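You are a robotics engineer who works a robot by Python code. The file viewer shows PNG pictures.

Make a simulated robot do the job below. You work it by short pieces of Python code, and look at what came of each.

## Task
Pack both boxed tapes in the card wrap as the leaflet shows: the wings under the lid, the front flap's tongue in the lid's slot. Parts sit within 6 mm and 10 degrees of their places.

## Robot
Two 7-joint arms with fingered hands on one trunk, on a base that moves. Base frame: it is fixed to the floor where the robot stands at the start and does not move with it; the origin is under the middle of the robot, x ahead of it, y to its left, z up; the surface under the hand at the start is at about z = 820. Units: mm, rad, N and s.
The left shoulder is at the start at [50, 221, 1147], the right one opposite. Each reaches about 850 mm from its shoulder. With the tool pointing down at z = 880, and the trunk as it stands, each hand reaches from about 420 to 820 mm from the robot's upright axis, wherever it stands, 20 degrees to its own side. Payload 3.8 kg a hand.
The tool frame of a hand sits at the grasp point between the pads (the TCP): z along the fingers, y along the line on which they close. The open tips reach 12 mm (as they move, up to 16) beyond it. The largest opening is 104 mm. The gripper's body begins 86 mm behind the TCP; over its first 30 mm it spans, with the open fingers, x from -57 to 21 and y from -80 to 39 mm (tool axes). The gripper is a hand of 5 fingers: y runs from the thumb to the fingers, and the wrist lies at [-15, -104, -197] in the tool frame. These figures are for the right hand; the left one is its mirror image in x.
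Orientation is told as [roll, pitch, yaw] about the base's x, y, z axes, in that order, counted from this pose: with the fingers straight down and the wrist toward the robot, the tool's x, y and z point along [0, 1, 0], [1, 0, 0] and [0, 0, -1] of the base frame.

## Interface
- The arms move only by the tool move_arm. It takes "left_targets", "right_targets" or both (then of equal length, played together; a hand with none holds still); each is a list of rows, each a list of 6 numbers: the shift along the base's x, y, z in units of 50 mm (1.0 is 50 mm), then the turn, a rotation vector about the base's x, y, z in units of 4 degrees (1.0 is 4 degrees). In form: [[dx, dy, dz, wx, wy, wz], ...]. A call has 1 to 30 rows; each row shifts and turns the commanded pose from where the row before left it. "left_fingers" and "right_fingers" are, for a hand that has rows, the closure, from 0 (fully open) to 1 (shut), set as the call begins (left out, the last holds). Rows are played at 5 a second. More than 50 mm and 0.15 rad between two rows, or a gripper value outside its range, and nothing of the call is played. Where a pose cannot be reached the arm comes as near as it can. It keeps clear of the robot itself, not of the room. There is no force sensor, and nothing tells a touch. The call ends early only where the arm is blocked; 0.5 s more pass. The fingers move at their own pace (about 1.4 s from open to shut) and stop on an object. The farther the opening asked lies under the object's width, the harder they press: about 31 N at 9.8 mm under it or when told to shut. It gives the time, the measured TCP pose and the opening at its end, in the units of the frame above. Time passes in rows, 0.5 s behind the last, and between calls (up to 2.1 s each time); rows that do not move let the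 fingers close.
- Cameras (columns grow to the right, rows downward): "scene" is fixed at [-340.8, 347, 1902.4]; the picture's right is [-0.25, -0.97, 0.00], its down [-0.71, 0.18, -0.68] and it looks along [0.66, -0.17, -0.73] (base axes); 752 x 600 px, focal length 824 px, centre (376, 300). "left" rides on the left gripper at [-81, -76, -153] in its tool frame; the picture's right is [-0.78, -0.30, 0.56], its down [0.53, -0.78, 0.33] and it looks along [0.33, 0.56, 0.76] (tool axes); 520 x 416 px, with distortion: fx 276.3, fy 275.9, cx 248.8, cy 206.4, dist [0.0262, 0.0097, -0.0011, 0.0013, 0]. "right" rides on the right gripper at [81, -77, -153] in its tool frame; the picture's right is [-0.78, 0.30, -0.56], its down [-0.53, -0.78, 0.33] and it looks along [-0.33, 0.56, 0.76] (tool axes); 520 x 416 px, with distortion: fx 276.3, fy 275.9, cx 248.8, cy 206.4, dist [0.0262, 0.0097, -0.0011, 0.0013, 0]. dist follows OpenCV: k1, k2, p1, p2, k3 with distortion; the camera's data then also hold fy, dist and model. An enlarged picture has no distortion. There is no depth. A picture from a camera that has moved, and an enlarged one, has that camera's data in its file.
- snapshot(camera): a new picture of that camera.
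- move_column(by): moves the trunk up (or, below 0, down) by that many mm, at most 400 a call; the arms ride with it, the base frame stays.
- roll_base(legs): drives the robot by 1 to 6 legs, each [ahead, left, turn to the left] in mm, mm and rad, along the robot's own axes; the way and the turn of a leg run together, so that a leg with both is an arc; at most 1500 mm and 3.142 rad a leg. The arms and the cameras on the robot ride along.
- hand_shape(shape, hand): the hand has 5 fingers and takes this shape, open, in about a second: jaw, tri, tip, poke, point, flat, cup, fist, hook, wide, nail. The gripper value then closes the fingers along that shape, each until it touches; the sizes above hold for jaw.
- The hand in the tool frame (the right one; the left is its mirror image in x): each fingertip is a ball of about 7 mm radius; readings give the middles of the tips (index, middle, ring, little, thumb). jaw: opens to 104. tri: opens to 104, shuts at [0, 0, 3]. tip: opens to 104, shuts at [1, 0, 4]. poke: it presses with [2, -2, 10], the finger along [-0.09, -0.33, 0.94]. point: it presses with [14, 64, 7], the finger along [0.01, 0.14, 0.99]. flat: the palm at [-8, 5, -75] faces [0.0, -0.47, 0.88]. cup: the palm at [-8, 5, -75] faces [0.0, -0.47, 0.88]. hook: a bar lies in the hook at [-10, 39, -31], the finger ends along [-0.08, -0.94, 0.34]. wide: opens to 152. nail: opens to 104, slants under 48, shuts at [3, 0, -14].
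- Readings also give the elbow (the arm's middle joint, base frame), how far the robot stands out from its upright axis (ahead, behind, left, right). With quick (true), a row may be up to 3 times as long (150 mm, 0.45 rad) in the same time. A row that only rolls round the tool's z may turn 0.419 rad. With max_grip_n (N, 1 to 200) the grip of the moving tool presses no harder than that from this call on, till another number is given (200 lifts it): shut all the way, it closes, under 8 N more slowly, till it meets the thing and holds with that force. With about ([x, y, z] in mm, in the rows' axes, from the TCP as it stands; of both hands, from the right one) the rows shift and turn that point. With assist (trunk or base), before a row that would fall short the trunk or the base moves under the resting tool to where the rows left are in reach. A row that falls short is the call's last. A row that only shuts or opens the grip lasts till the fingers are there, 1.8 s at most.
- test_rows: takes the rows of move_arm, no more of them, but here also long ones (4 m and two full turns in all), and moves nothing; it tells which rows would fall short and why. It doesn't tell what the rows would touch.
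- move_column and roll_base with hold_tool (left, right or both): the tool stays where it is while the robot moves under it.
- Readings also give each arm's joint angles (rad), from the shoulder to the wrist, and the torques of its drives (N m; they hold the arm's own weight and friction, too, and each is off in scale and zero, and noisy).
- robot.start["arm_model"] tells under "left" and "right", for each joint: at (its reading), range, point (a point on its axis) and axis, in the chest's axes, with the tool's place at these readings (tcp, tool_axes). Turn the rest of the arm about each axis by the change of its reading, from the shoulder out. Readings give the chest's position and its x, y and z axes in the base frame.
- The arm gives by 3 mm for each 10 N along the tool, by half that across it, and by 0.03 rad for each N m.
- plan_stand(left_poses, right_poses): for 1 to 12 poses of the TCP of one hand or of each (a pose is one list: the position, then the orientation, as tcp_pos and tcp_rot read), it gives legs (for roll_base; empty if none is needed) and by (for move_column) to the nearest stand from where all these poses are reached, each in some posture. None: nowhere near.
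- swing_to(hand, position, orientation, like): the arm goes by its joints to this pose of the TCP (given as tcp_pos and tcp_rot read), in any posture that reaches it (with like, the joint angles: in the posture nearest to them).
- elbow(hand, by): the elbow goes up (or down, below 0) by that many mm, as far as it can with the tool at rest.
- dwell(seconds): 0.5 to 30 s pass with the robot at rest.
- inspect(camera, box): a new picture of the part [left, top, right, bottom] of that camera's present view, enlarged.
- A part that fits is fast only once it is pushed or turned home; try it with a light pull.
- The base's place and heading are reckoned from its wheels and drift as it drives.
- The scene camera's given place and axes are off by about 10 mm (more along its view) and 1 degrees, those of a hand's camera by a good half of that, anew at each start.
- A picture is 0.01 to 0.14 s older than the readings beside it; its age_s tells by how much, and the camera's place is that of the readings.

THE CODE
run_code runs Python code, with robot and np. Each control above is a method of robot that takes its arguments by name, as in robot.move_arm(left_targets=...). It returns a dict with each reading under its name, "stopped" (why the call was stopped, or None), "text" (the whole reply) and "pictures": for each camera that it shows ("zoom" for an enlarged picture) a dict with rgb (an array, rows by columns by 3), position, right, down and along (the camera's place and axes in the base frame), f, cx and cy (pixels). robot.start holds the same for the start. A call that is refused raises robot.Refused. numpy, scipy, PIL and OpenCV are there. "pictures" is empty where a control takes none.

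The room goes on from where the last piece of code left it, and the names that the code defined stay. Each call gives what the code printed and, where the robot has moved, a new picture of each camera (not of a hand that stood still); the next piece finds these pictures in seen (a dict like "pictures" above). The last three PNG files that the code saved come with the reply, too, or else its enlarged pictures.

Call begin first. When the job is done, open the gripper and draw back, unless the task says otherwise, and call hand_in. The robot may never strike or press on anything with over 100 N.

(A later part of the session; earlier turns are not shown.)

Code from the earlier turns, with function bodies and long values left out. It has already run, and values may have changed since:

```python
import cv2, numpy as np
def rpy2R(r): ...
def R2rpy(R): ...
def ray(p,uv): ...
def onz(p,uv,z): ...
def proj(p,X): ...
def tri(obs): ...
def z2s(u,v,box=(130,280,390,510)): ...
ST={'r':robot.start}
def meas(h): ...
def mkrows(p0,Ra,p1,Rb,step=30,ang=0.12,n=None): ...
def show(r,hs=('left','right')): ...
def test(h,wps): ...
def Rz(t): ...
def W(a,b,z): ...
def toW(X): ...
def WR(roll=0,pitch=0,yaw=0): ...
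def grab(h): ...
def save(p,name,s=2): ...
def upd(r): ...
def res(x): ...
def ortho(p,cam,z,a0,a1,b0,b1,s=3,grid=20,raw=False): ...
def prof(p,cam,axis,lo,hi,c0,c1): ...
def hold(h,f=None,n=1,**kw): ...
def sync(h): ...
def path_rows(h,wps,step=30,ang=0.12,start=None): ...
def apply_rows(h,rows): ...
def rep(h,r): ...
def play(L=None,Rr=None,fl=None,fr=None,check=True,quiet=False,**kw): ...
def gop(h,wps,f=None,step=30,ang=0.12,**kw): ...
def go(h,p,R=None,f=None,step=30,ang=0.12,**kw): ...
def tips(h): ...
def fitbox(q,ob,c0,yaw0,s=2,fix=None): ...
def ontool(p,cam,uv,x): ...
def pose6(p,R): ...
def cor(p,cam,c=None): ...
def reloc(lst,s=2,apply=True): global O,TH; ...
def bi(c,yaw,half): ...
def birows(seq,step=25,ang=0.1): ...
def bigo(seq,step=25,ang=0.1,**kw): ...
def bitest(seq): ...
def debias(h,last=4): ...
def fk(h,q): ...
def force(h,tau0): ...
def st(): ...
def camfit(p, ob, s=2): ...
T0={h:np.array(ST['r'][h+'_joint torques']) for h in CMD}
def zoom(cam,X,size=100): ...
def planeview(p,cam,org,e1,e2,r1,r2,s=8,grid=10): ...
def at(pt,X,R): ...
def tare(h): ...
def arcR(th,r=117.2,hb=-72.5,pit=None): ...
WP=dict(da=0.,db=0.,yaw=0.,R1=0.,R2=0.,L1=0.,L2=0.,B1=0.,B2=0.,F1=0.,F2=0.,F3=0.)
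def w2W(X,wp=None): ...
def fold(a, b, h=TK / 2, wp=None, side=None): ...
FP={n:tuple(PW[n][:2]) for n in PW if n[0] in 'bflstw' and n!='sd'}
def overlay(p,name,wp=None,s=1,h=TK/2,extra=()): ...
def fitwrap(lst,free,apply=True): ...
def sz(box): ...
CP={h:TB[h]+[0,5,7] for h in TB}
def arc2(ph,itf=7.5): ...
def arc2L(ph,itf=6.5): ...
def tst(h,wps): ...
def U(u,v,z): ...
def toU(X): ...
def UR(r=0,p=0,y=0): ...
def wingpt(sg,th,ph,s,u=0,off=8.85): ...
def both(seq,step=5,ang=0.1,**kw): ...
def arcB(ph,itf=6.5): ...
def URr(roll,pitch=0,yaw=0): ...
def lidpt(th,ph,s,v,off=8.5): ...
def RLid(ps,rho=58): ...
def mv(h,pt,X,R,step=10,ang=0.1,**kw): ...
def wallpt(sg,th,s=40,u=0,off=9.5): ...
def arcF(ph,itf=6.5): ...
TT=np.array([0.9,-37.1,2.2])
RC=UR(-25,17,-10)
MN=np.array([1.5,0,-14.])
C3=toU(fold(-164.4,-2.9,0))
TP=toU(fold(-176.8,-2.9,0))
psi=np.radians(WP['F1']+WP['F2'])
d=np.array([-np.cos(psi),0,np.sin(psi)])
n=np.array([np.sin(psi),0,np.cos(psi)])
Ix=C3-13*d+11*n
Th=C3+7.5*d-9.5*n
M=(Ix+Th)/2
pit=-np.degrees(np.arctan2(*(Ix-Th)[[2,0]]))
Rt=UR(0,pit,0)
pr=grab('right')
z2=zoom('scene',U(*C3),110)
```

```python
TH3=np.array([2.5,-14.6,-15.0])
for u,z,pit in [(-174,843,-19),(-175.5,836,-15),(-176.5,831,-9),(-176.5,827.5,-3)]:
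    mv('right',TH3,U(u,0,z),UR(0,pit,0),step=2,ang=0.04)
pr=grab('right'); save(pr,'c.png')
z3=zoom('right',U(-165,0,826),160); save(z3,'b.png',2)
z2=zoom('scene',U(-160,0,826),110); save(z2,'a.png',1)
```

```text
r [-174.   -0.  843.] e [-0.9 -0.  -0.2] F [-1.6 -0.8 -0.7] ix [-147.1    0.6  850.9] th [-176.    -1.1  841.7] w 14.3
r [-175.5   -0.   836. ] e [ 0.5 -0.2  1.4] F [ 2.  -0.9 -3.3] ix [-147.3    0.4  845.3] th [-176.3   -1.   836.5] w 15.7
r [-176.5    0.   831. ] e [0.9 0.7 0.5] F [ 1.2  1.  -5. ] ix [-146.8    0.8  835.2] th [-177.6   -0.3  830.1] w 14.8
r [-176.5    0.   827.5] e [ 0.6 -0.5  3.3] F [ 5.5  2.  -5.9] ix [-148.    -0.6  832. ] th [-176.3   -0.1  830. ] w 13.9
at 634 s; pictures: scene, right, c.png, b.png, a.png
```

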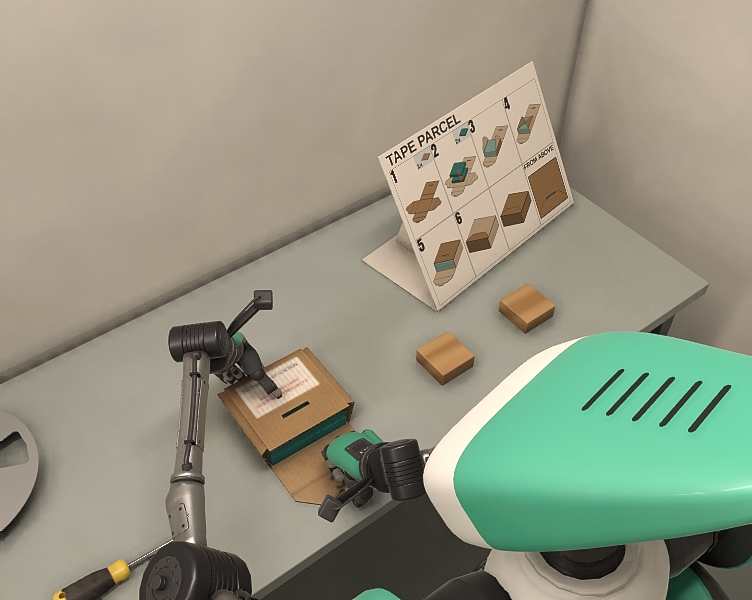

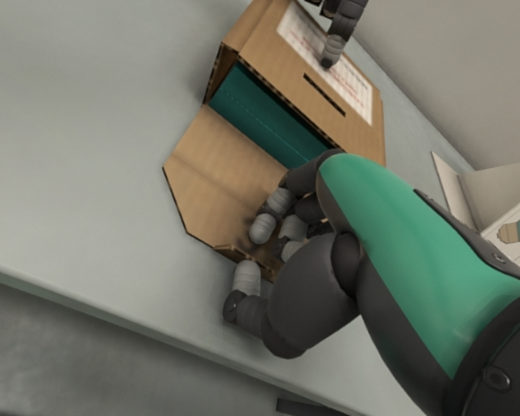

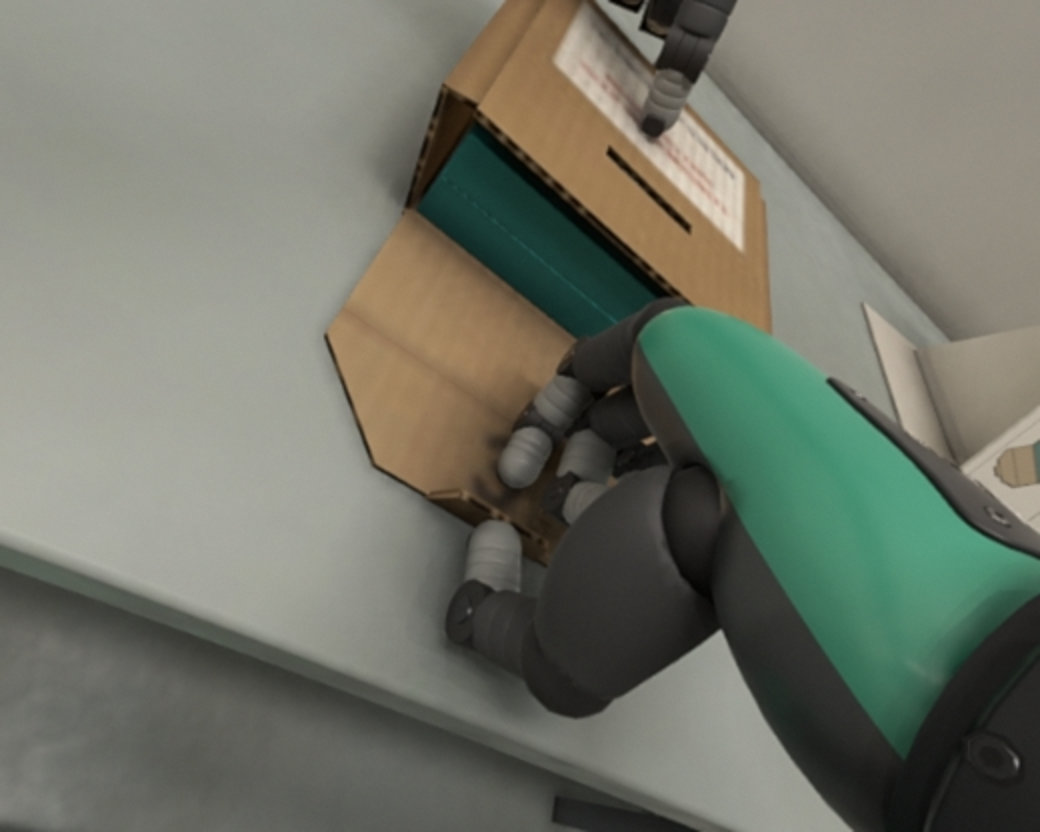

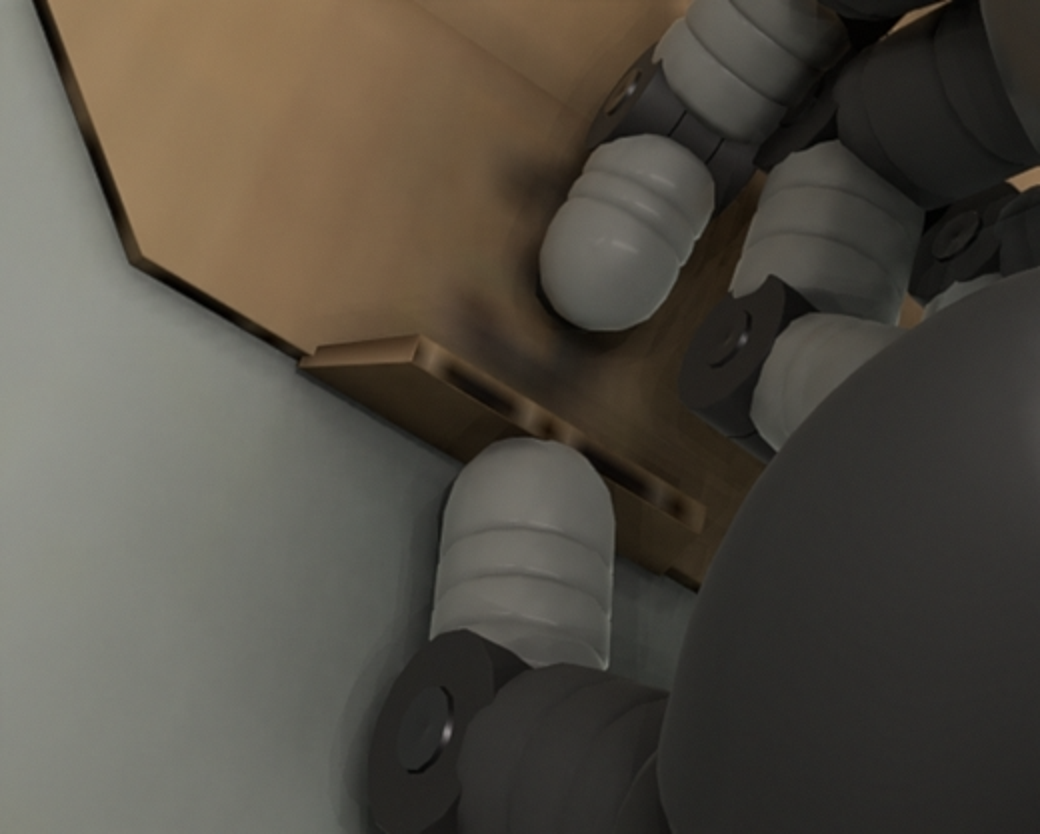

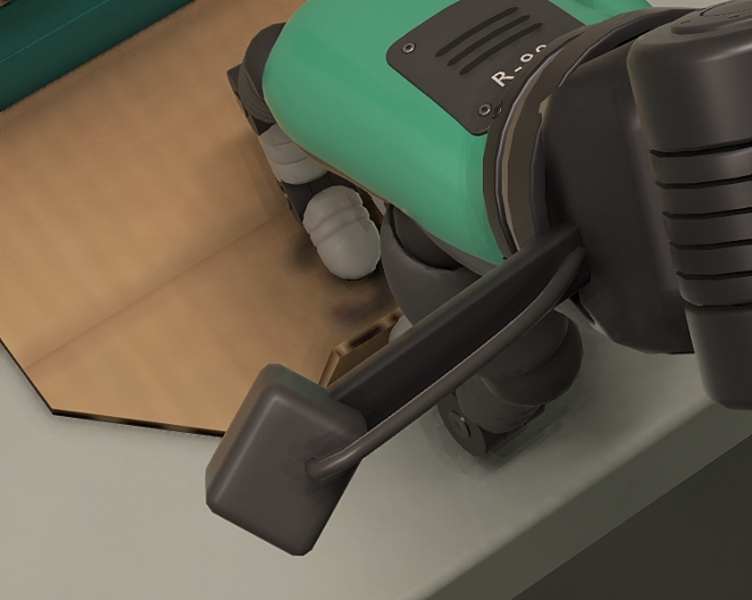

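```python
WP.update(F1=0,F2=1,F3=80)
FP['t_d2']=(-164.7,18.9); FP['t_a2']=(-164.7,-24.9)
def fitloc(z,s,ob,free,h=None):
    wp0=dict(WP); fitwrap([(z,s,ob)],free); out=dict(WP); WP.update(wp0); return out
o=fitloc(z3,2,{'t_d2-':(299,366),'t_c-':(412,361),'t_c':(419,336),'t_b-':(698,532),'t_b':(705,510),'f_c':(140,258),'t_d':(305,354)},['da','db','F3'])
overlay(z3,'b.png',wp=o,s=2)
```

```text
{'da': -32.0, 'db': -28.1, 'F3': 89.2} res mm [-0.1  0.4 -0.1 -0.1  0.1 -0.2  0.2  0.3  0.1 -0.1 -0.3 -0.5  0.3  0. ]
at 634 s; pictures: b.png
```

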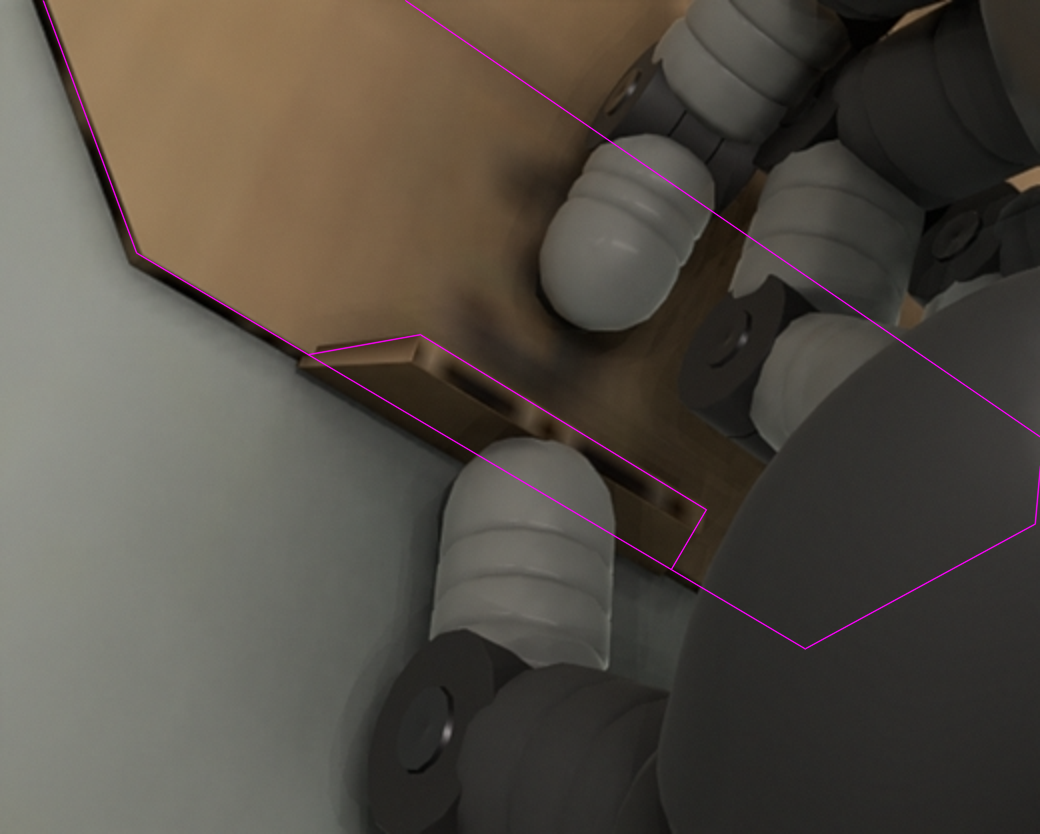

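```python
for u,z,pit in [(-173.5,830,2),(-170.5,832,6)]:
    mv('right',TH3,U(u,0,z),UR(0,pit,0),step=1.5,ang=0.03)
z3=zoom('right',U(-165,0,826),160); save(z3,'b.png',2)
mv('right',TH3,U(-179,0,832),UR(0,6,0),step=3)
z4=zoom('right',U(-165,0,826),160); save(z4,'c.png',2)
```

```text
r [-173.5   -0.   830. ] e [-1.   0.6  2.7] F [ 7.3  1.  -7.8] ix [-146.6    0.5  831.4] th [-174.9    0.9  832. ] w 13.1
r [-170.5   -0.   832. ] e [-1.5 -0.2  1. ] F [11.7  2.3 -7.1] ix [-144.6    0.4  830.1] th [-172.5    0.   832.4] w 12.9
r [-179.   -0.  832.] e [1.6 0.7 3.7] F [ 2.4 -0.8 -7.7] ix [-146.3    0.   830.4] th [-175.1    0.7  837.4] w 15.0
at 638 s; pictures: scene, right, b.png, c.png
```

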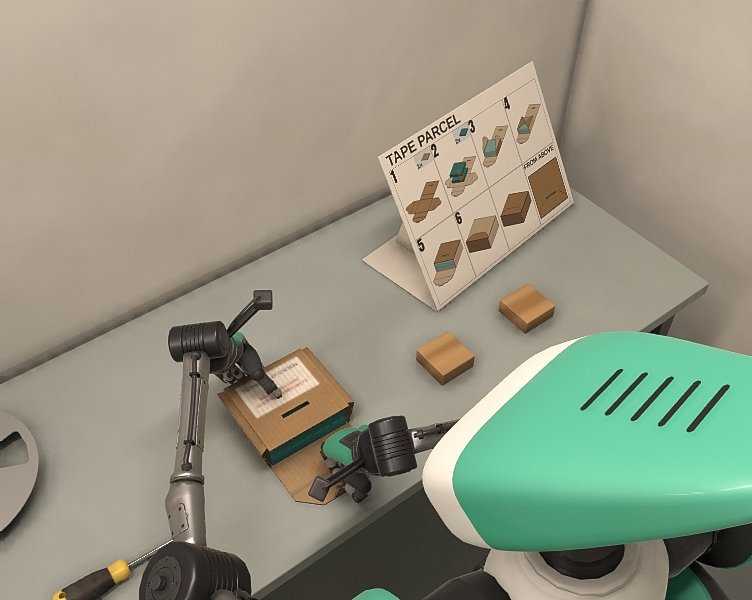

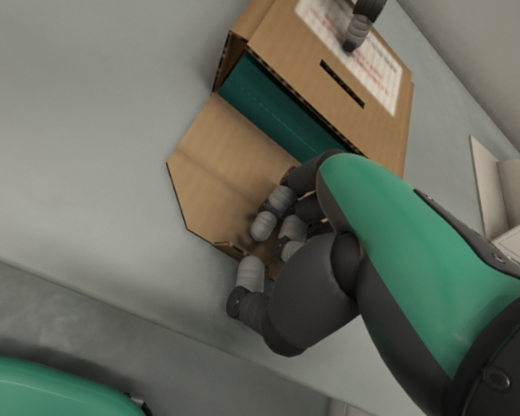

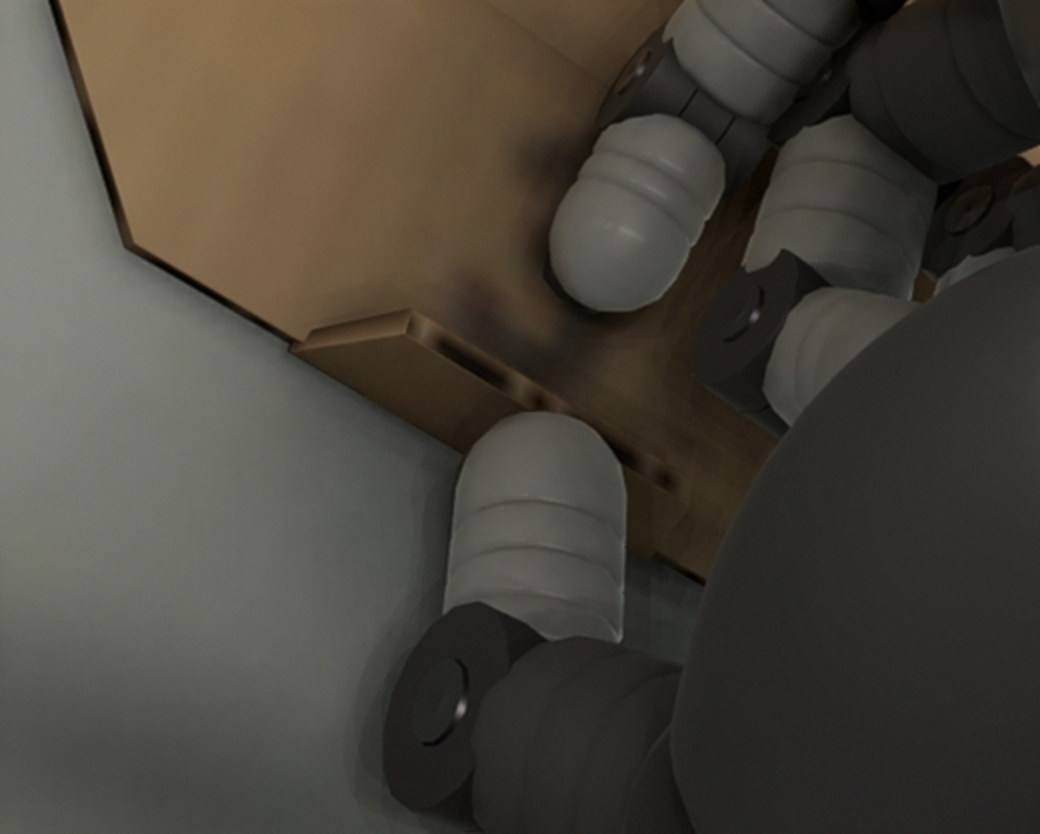

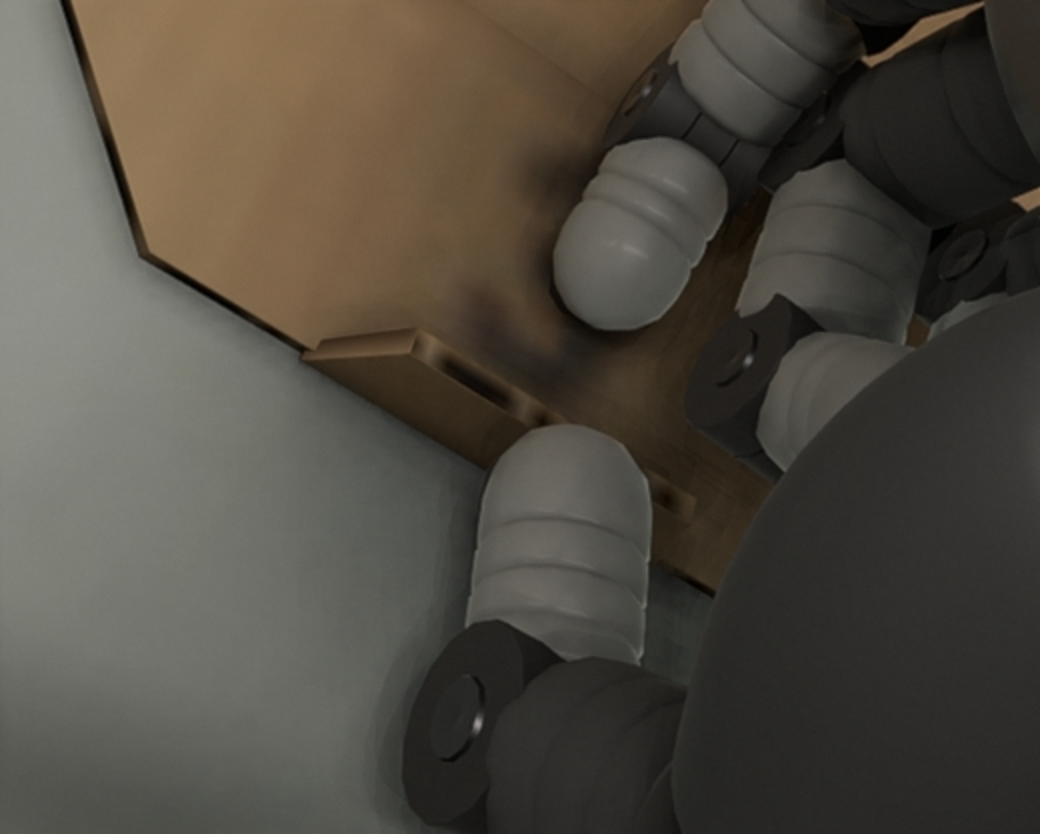

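```python
WP.update(F3=100)
o=fitloc(z3,2,{'t_d2-':(290,350),'t_c-':(405,333),'t_c':(412,311),'t_b-':(683,503),'f_c':(133,246),'t_d':(300,340)},['da','db','F3'])
o=fitloc(z4,2,{'t_d2-':(301,359),'t_c-':(412,353),'t_c':(418,329),'t_b-':(688,522),'t_b':(695,501),'f_c':(149,255),'t_d':(310,348)},['da','db','F3'])
hold('right',0.72,3)
print([toU(t).round(1) for t in tips('right')[[0,4]]],force('right',T0['right']))
z5=zoom('right',U(-165,0,826),160); save(z5,'c.png',2)
```

```text
{'da': -31.2, 'db': -26.7, 'F3': 104.3} res mm [ 0.1  0.4 -0.1 -0.  -0.  -0.2  0.4  0.3 -0.2 -0.5 -0.1  0.1]
{'da': -32.1, 'db': -27.4, 'F3': 98.1} res mm [ 0.2  0.4 -0.2 -0.1  0.1 -0.1  0.   0.2 -0.1 -0.1 -0.2 -0.5  0.1  0.1]
[array([-141.9,   -0.7,  830.9]), array([-187.6,   -1. ,  836.7])] [ 3.64  0.5  -5.69]
at 640 s; pictures: scene, right, c.png
```

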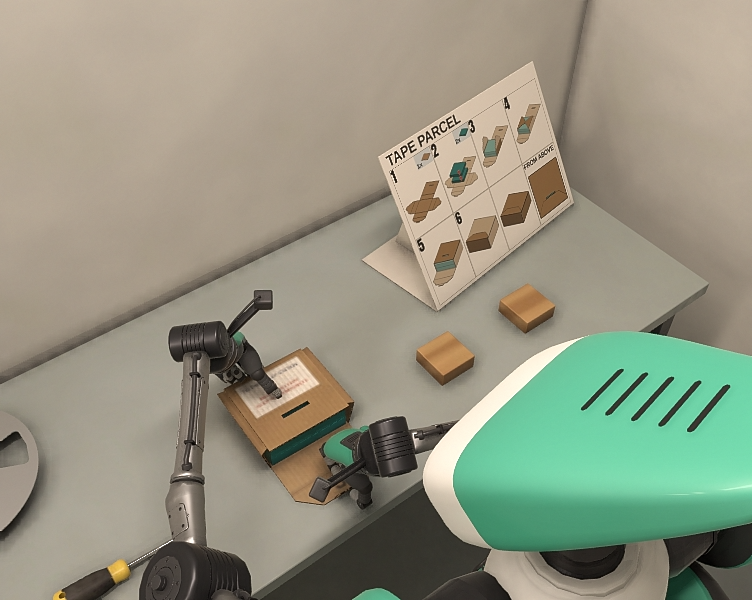

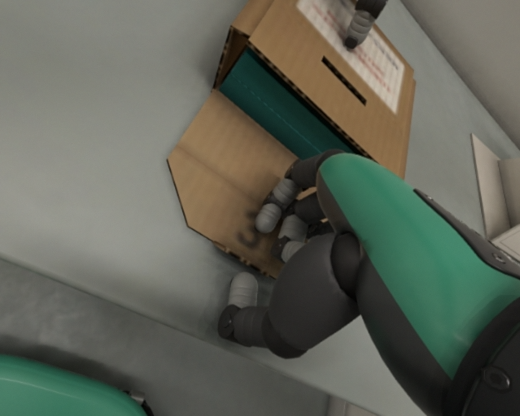

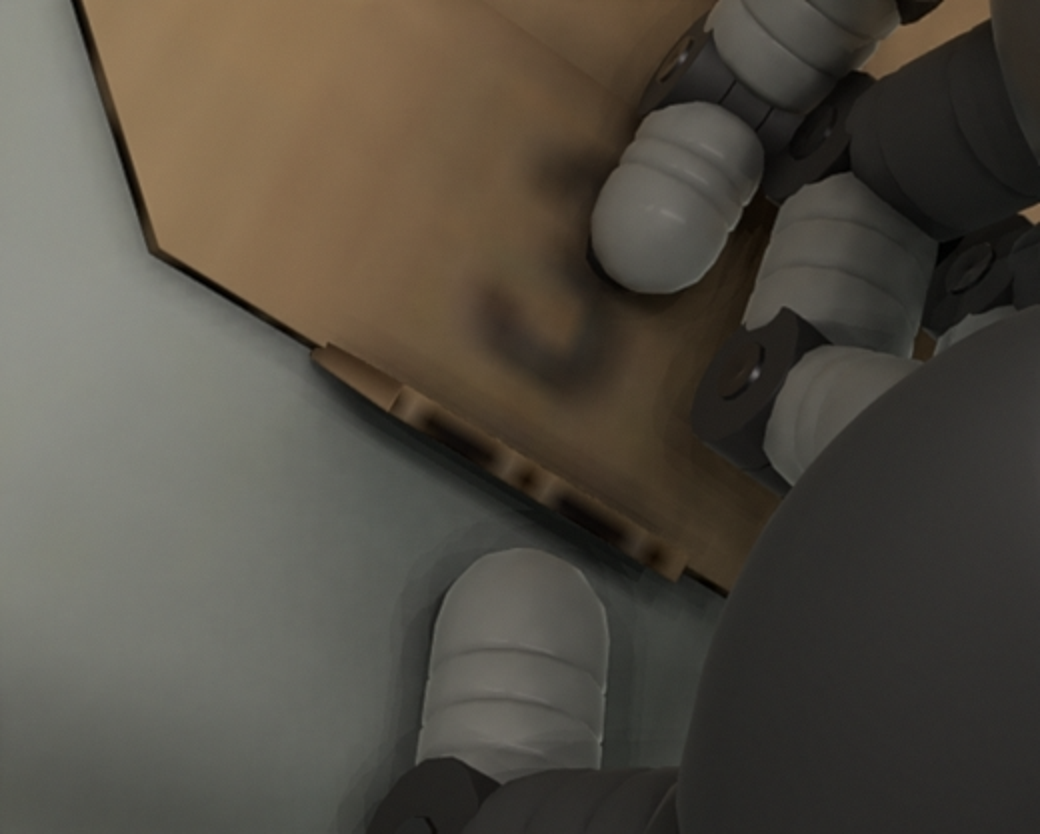

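```python
WP.update(F3=75)
o=fitloc(z5,2,{'t_d2-':(311,358),'t_c-':(389,411),'t_c':(403,388),'t_b-':(675,582),'t_b':(686,559),'f_c':(158,250),'t_d':(320,345)},['da','db','F3'])
overlay(z5,'b.png',wp=o,s=2)
```

```text
{'da': -31.4, 'db': -28.7, 'F3': 68.6} res mm [-0.   0.4 -0.1  0.   0.1 -0.2 -0.3  0.1 -0.  -0.1  0.  -0.4  0.3  0.2]
at 640 s; pictures: b.png
```

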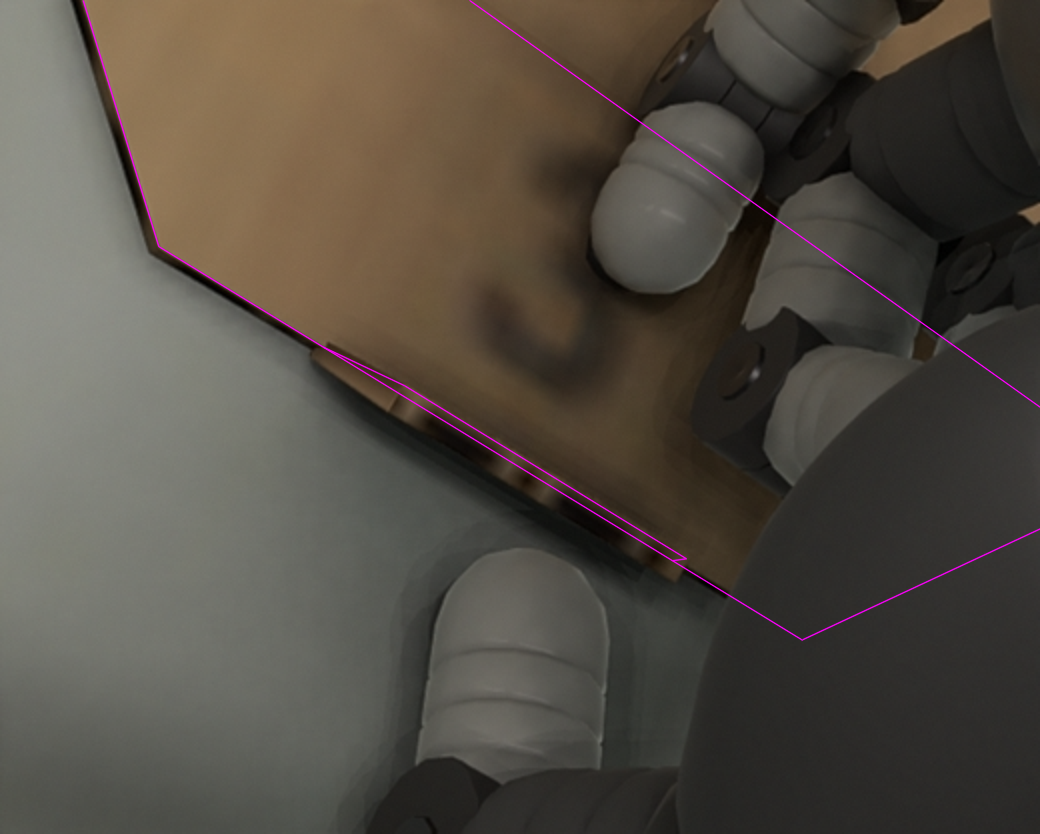

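```python
hold('right',0.865,4)
for u,z,pit in [(-174,831,4),(-169.5,833,9),(-165.5,835,13)]:
    mv('right',TH3,U(u,0,z),UR(0,pit,0),step=1.5,ang=0.03)
z3=zoom('right',U(-165,0,826),160); save(z3,'b.png',2)
```

```text
r [-174.   -0.  831.] e [-0.2 -0.6  2.7] F [ 6.1  0.8 -6.1] ix [-144.6   -0.2  829.8] th [-175.     0.   834.2] w 14.9
r [-169.5   -0.   833. ] e [-0.9  0.2  2.8] F [10.1  1.8 -6. ] ix [-143.3    0.5  830.7] th [-172.3   -0.2  835.4] w 14.5
r [-165.5   -0.   835. ] e [-1.4  0.4  4.3] F [10.2  1.7 -8.4] ix [-139.1    0.3  831. ] th [-167.1    0.1  840.1] w 13.1
at 645 s; pictures: scene, right, b.png
```

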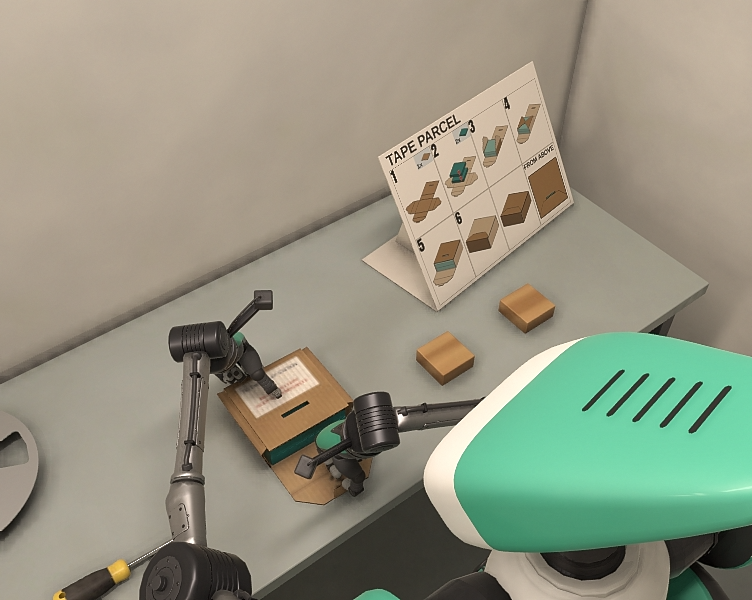

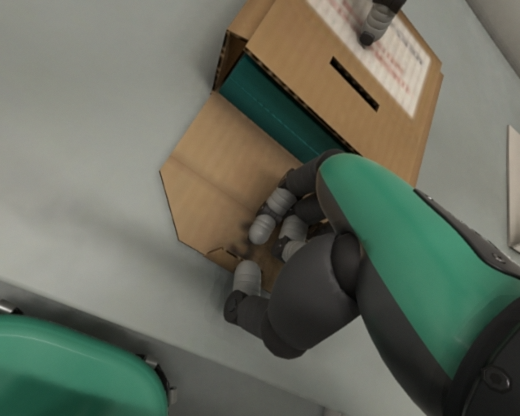

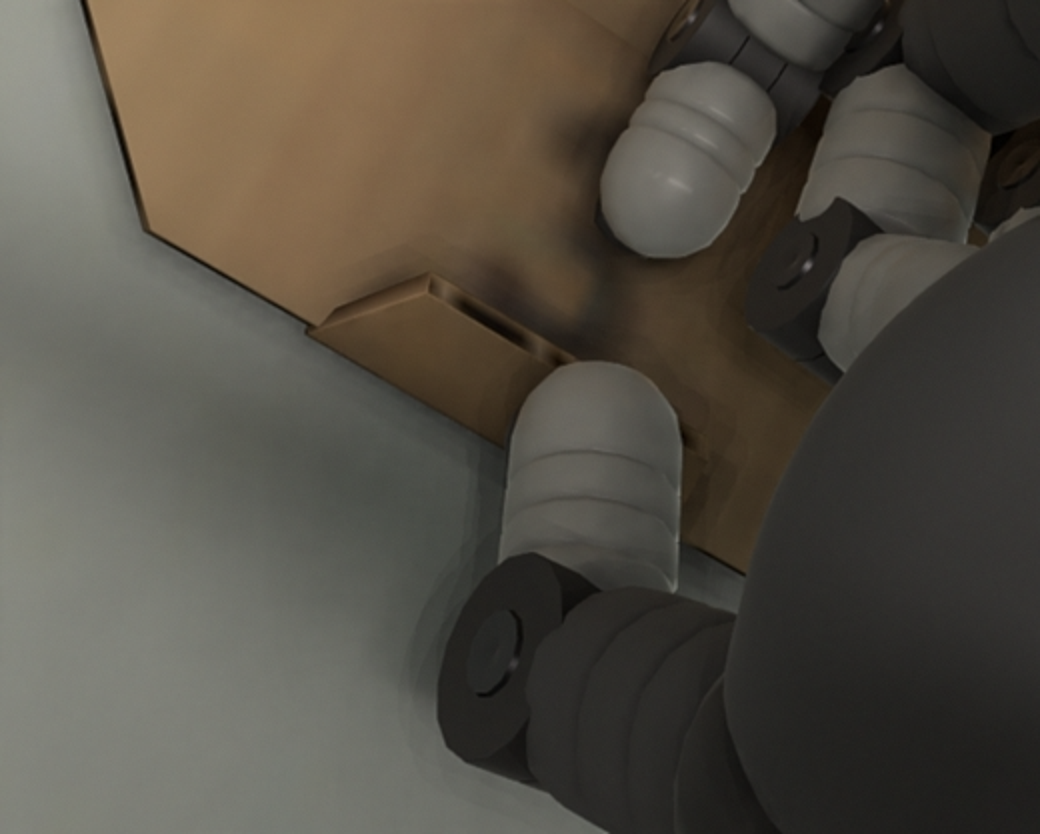

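```python
WP.update(F3=125)
o=fitloc(z3,2,{'t_d2-':(305,334),'t_c-':(428,289),'t_c':(430,273),'t_b-':(710,459),'f_c':(149,228)},['da','db','F3'])
mv('right',TH3,U(-164,0,833),UR(0,9,0),step=1.5,ang=0.03)
z3=zoom('right',U(-165,0,826),160); save(z3,'b.png',2)
```

```text
{'da': -29.6, 'db': -27.4, 'F3': 125.7} res mm [ 0.5  0.1 -0.   0.1  0.1 -0.3 -0.4  0.1 -0.2 -0.1]
r [-164.   -0.  833.] e [-2.5  0.8  3.1] F [10.   1.1 -8.9] ix [-136.5    1.4  828.9] th [-166.6   -0.   837.5] w 15.5
at 646 s; pictures: scene, right, b.png
```

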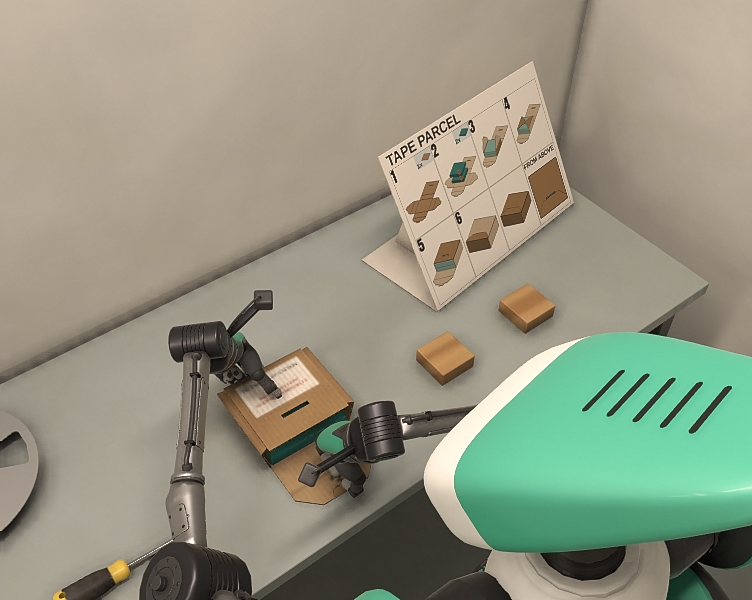

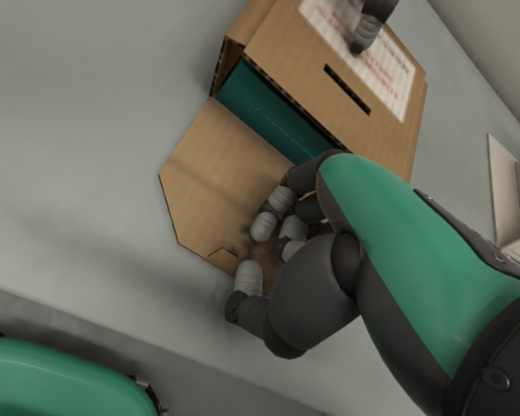

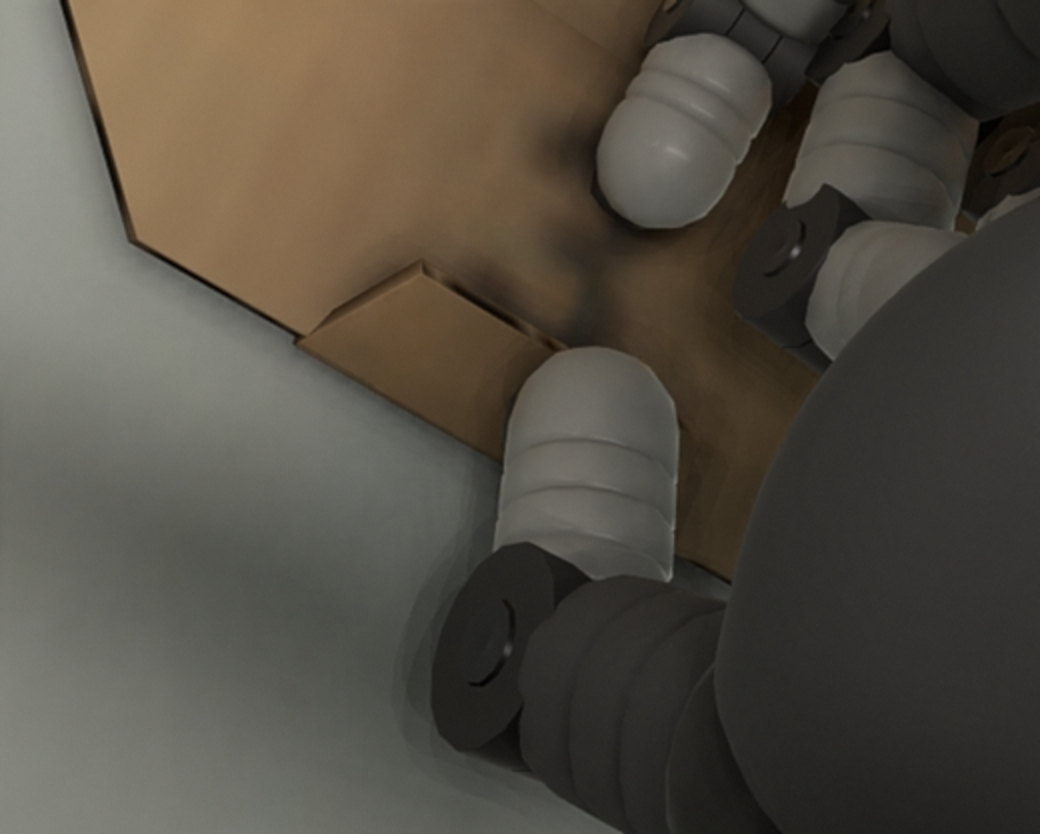

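```python
o=fitloc(z3,2,{'t_d2-':(295,343),'t_c-':(422,273),'t_c':(421,261),'f_c':(134,238)},['da','db','F3'])
mv('right',TH3,U(-170,0,834),UR(0,9,0),step=2)
hold('right',0.7,3)
print([toU(t).round(1) for t in tips('right')[[0,4]]],force('right',T0['right']))
z5=zoom('right',U(-165,0,826),160); save(z5,'c.png',2)
```

```text
{'da': -31.0, 'db': -27.3, 'F3': 139.0} res mm [ 0.4  0.1 -0.   0.1 -0.1 -0.1 -0.3 -0.1]
r [-170.   -0.  834.] e [ 1.7 -0.9  3.6] F [ 1.6  1.1 -8.1] ix [-137.3   -0.4  830.7] th [-167.4   -1.2  838.4] w 15.5
[array([-131. ,    1.1,  830.7]), array([-178.5,    2. ,  836.8])] [ 3.86 -0.02 -4.63]
at 648 s; pictures: scene, right, c.png
```

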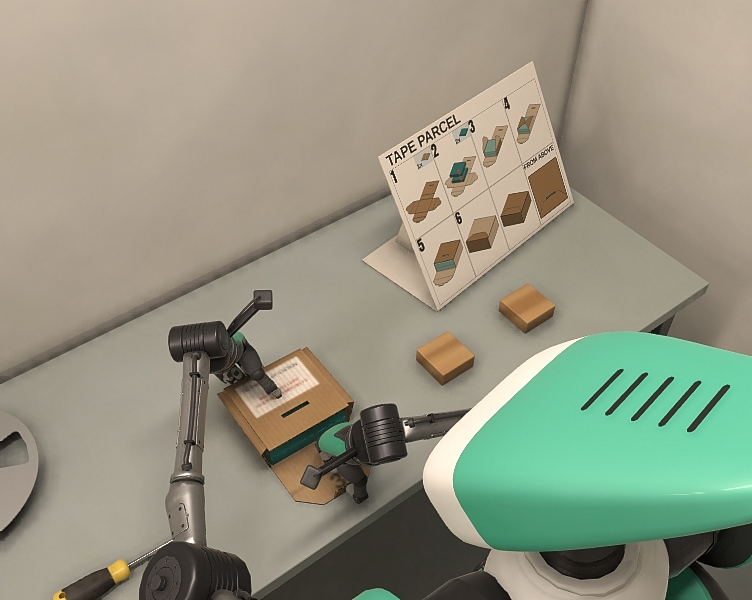

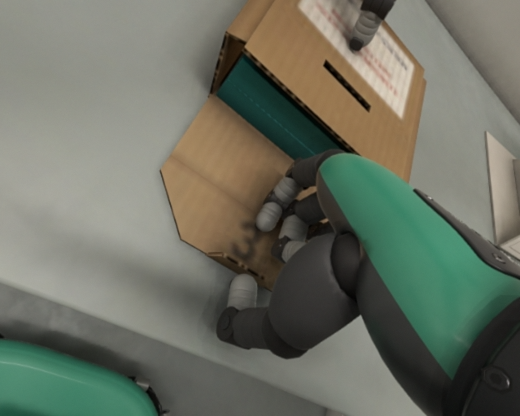

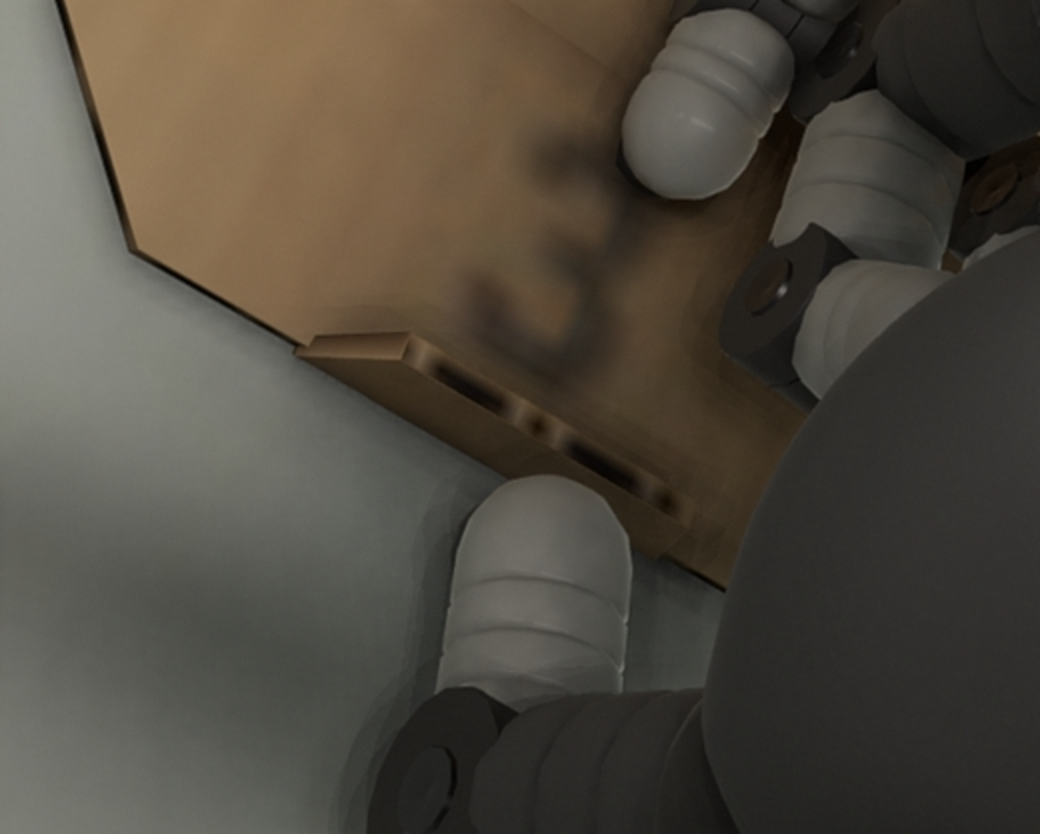

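```python
WP.update(F3=95)
o=fitloc(z5,2,{'t_d2-':(294,355),'t_c-':(402,358),'t_c':(411,333),'t_b-':(685,528),'t_b':(692,503),'f_c':(137,247),'t_d':(304,344)},['da','db','F3'])
print([toU(t).round(1) for t in tips('left')[[0,4]]],force('left',T0['left']))
```

```text
{'da': -31.4, 'db': -27.2, 'F3': 97.2} res mm [ 0.   0.2 -0.2 -0.  -0.  -0.2  0.4  0.2  0.4  0.1 -0.4 -0.3 -0.1 -0. ]
[array([ 75.3,   2.2, 858.5]), array([  7.4,  11.8, 882.1])] [-1.94 -0.56 -5.65]
at 648 s; pictures: none, as the robot has not moved
```

```python
WP.update(da=-31.0,db=-27.6,F3=97,F1=17,F2=5)
hold('right',0.6,2)
TH6=np.array([1.2,-28.6,-13.8])
mv('right',TH6,U(-184,0,840),UR(0,0,0),step=3,ang=0.05)
mv('right',TH6,U(-184,0,850),UR(0,-20,0),step=4,ang=0.06)
mv('right',TH6,U(-184,18,850),UR(22,-20,0),step=6,ang=0.08)
# left off the lid
mv('left',TT,U(14,13,882),RC,step=3)
for th,ph in [(83,90),(77,85),(70,80)]:
    mv('left',TT,lidpt(th,ph,60,13),RC,step=5)
mv('left',TT,lidpt(70,80,55,30,off=40),RC,step=10)
z2=sz([205,330,405,510]); save(z2,'a.png',1)
pr=grab('right'); save(pr,'c.png')
```

```text
r [-184.   -0.  840.] e [ 1.3 -0.2  0.7] F [1.9 0.5 0.8] ix [-124.7   -0.3  840.3] th [-182.8   -0.5  841.8] w 43.3
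r [-184.   -0.  850.] e [ 2.9 -0.3 -0.8] F [0.  0.4 1. ] ix [-128.    -0.4  868.8] th [-181.6   -0.6  850.1] w 42.4
r [-184.   18.  850.] e [ 1.8 -0.1 -1.1] F [-1.2 -0.7 -0.3] ix [-129.2   17.7  868.5] th [-182.7   17.2  849.5] w 42.4
l [ 14.  13. 882.] e [ 1.3  1.6 -0.8] F [ 3.2 -0.9 -3. ] ix [ 81.4   1.2 859.1] th [ 12.7  13.4 881.5] w 57.8
l [ 18.5  13.  887.9] e [ 1.2  1.8 -1.6] F [ 2.8 -1.3 -2.2] ix [ 88.    1.2 864.3] th [ 20.4  13.7 886.6] w 57.2
l [ 27.9  13.  897.9] e [ 0.8 -0.7 -2.5] F [ 1.6 -0.9 -1.6] ix [ 97.1  -1.2 873.4] th [ 30.8  11.  894.2] w 56.4
l [ 40.6  13.  906.8] e [ 0.4 -1.2 -2.2] F [0.5 0.1 0.9] ix [109.4  -1.7 882.6] th [ 40.6  11.4 904. ] w 57.0
l [ 60.7  30.  931.6] e [ 0.8  0.4 -1.5] F [0.7 0.3 0.4] ix [129.9  16.8 908.1] th [ 61.1  30.  929.5] w 57.0
at 661 s; pictures: scene, right, left, a.png, c.png
```

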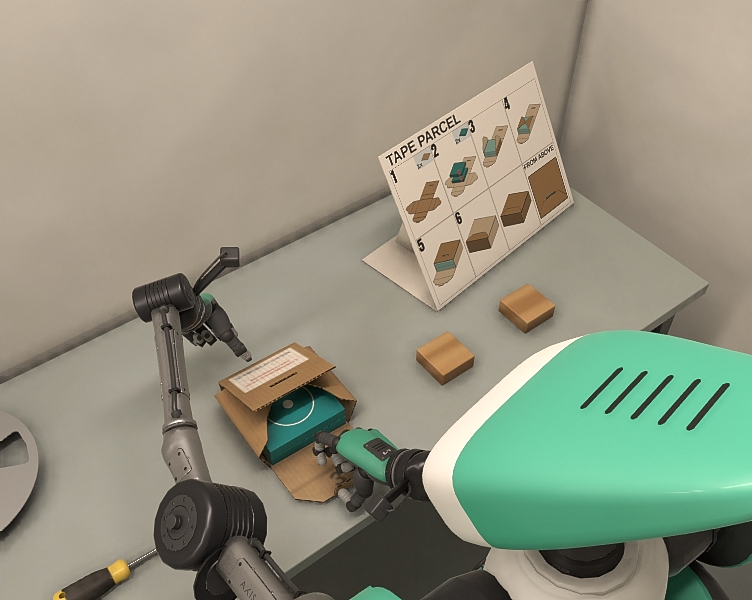

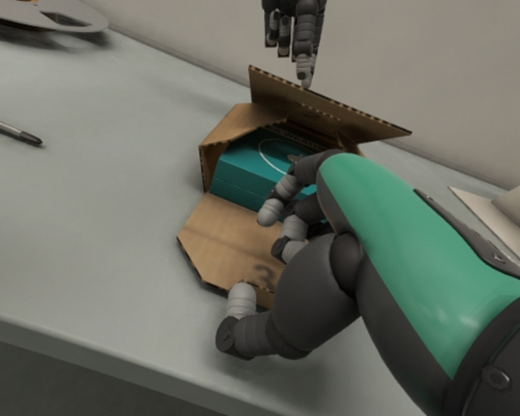

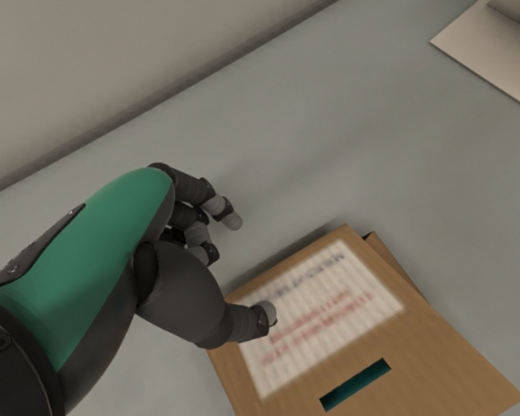

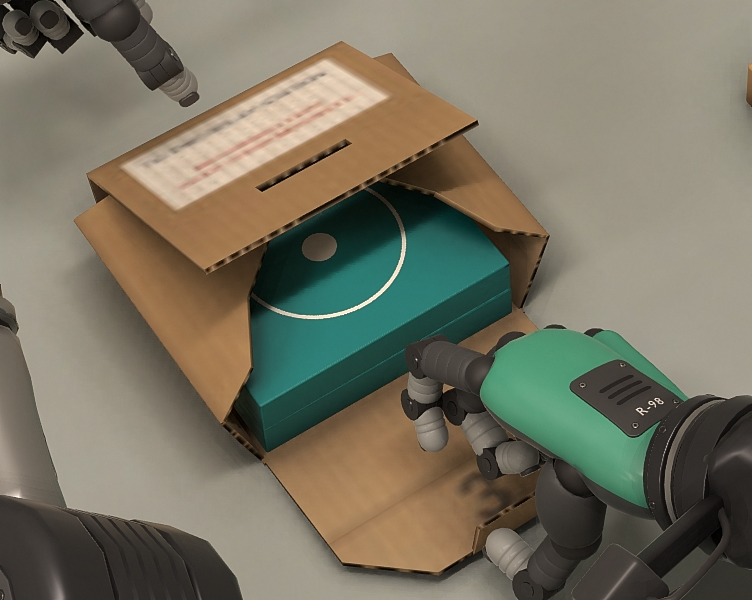

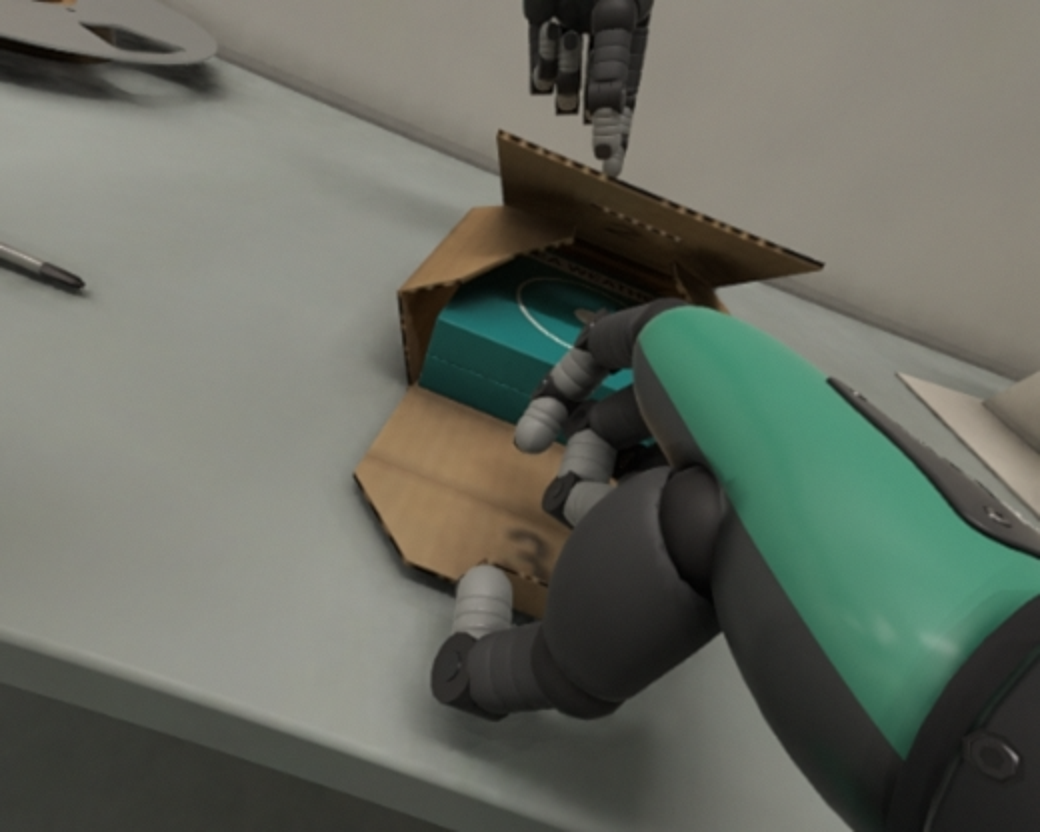

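```python
WP.update(B1=70,B2=82,R1=71,R2=81,L1=72,L2=82,F1=10,F2=3)
fitwrap([(z2,1,{'bNL':(263,461),'bNR':(523,311),'wL_f-':(222,423),'wR_f-':(549,236),'lidL-':(205,270),'lidR-':(478,120),'l_cL-':(87,173),'l_cR-':(342,41),'wL_cF-':(74,220),'wR_cF-':(390,53),'f_d':(342,563),'f_c':(439,571),'t_c-':(480,530)}),
 (pr,2,{'bNL':(412,385),'wL_f-':(399,292),'wL_cF-':(471,209),'f_d':(356,474),'f_c':(406,560),'lidL':(499,136),'lidR':(820,268)})],
 ['da','db','yaw','L1','R1','B1','B2','F1','F2'])
overlay(pr,'c.png',s=2); overlay(z2,'a.png')
x=fitbox(cor(z2,'scene'),{'NL':(262,404),'NR':(509,264),'c':(319,247)},[-28,-30,860.9],0,1,fix=860.9); print(toU(x[:3]))
print(toU(fold(-164.4,-2.9,0)),toU(fold(-122.7,-2.9,0)))
```

```text
{'da': -30.1, 'db': -27.6, 'yaw': -1.3, 'L1': 70.9, 'R1': 71.2, 'B1': 73.1, 'B2': 80.0, 'F1': 2.2, 'F2': 3.9} res mm [ 0.2 -1.  -0.3 -1.7  0.1  0.9  0.   0.6  0.  -0.6 -0.1  0.1 -0.2  0.1 -0.5  0.2  0.  -0.   0.2  0.3  0.6  0.2 -0.5  0.7 -0.1  0.  -0.4  0.2 -0.6  0.4  1.1
 -0.1 -0.1 -0.3  0.6 -0.3 -1.  -0.2  0.6  0.6]
box [-26.61 -29.85 860.89] [ 0.04 -0.   -1.25] res [-1.33  1.3   0.5  -1.24  0.9  -0.24 -0.07  0.39 -0.03]
[  0.25   0.65 860.89]
[-167.32   -0.    827.7 ] [-125.86    0.    823.27]
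at 661 s; pictures: c.png, a.png
```

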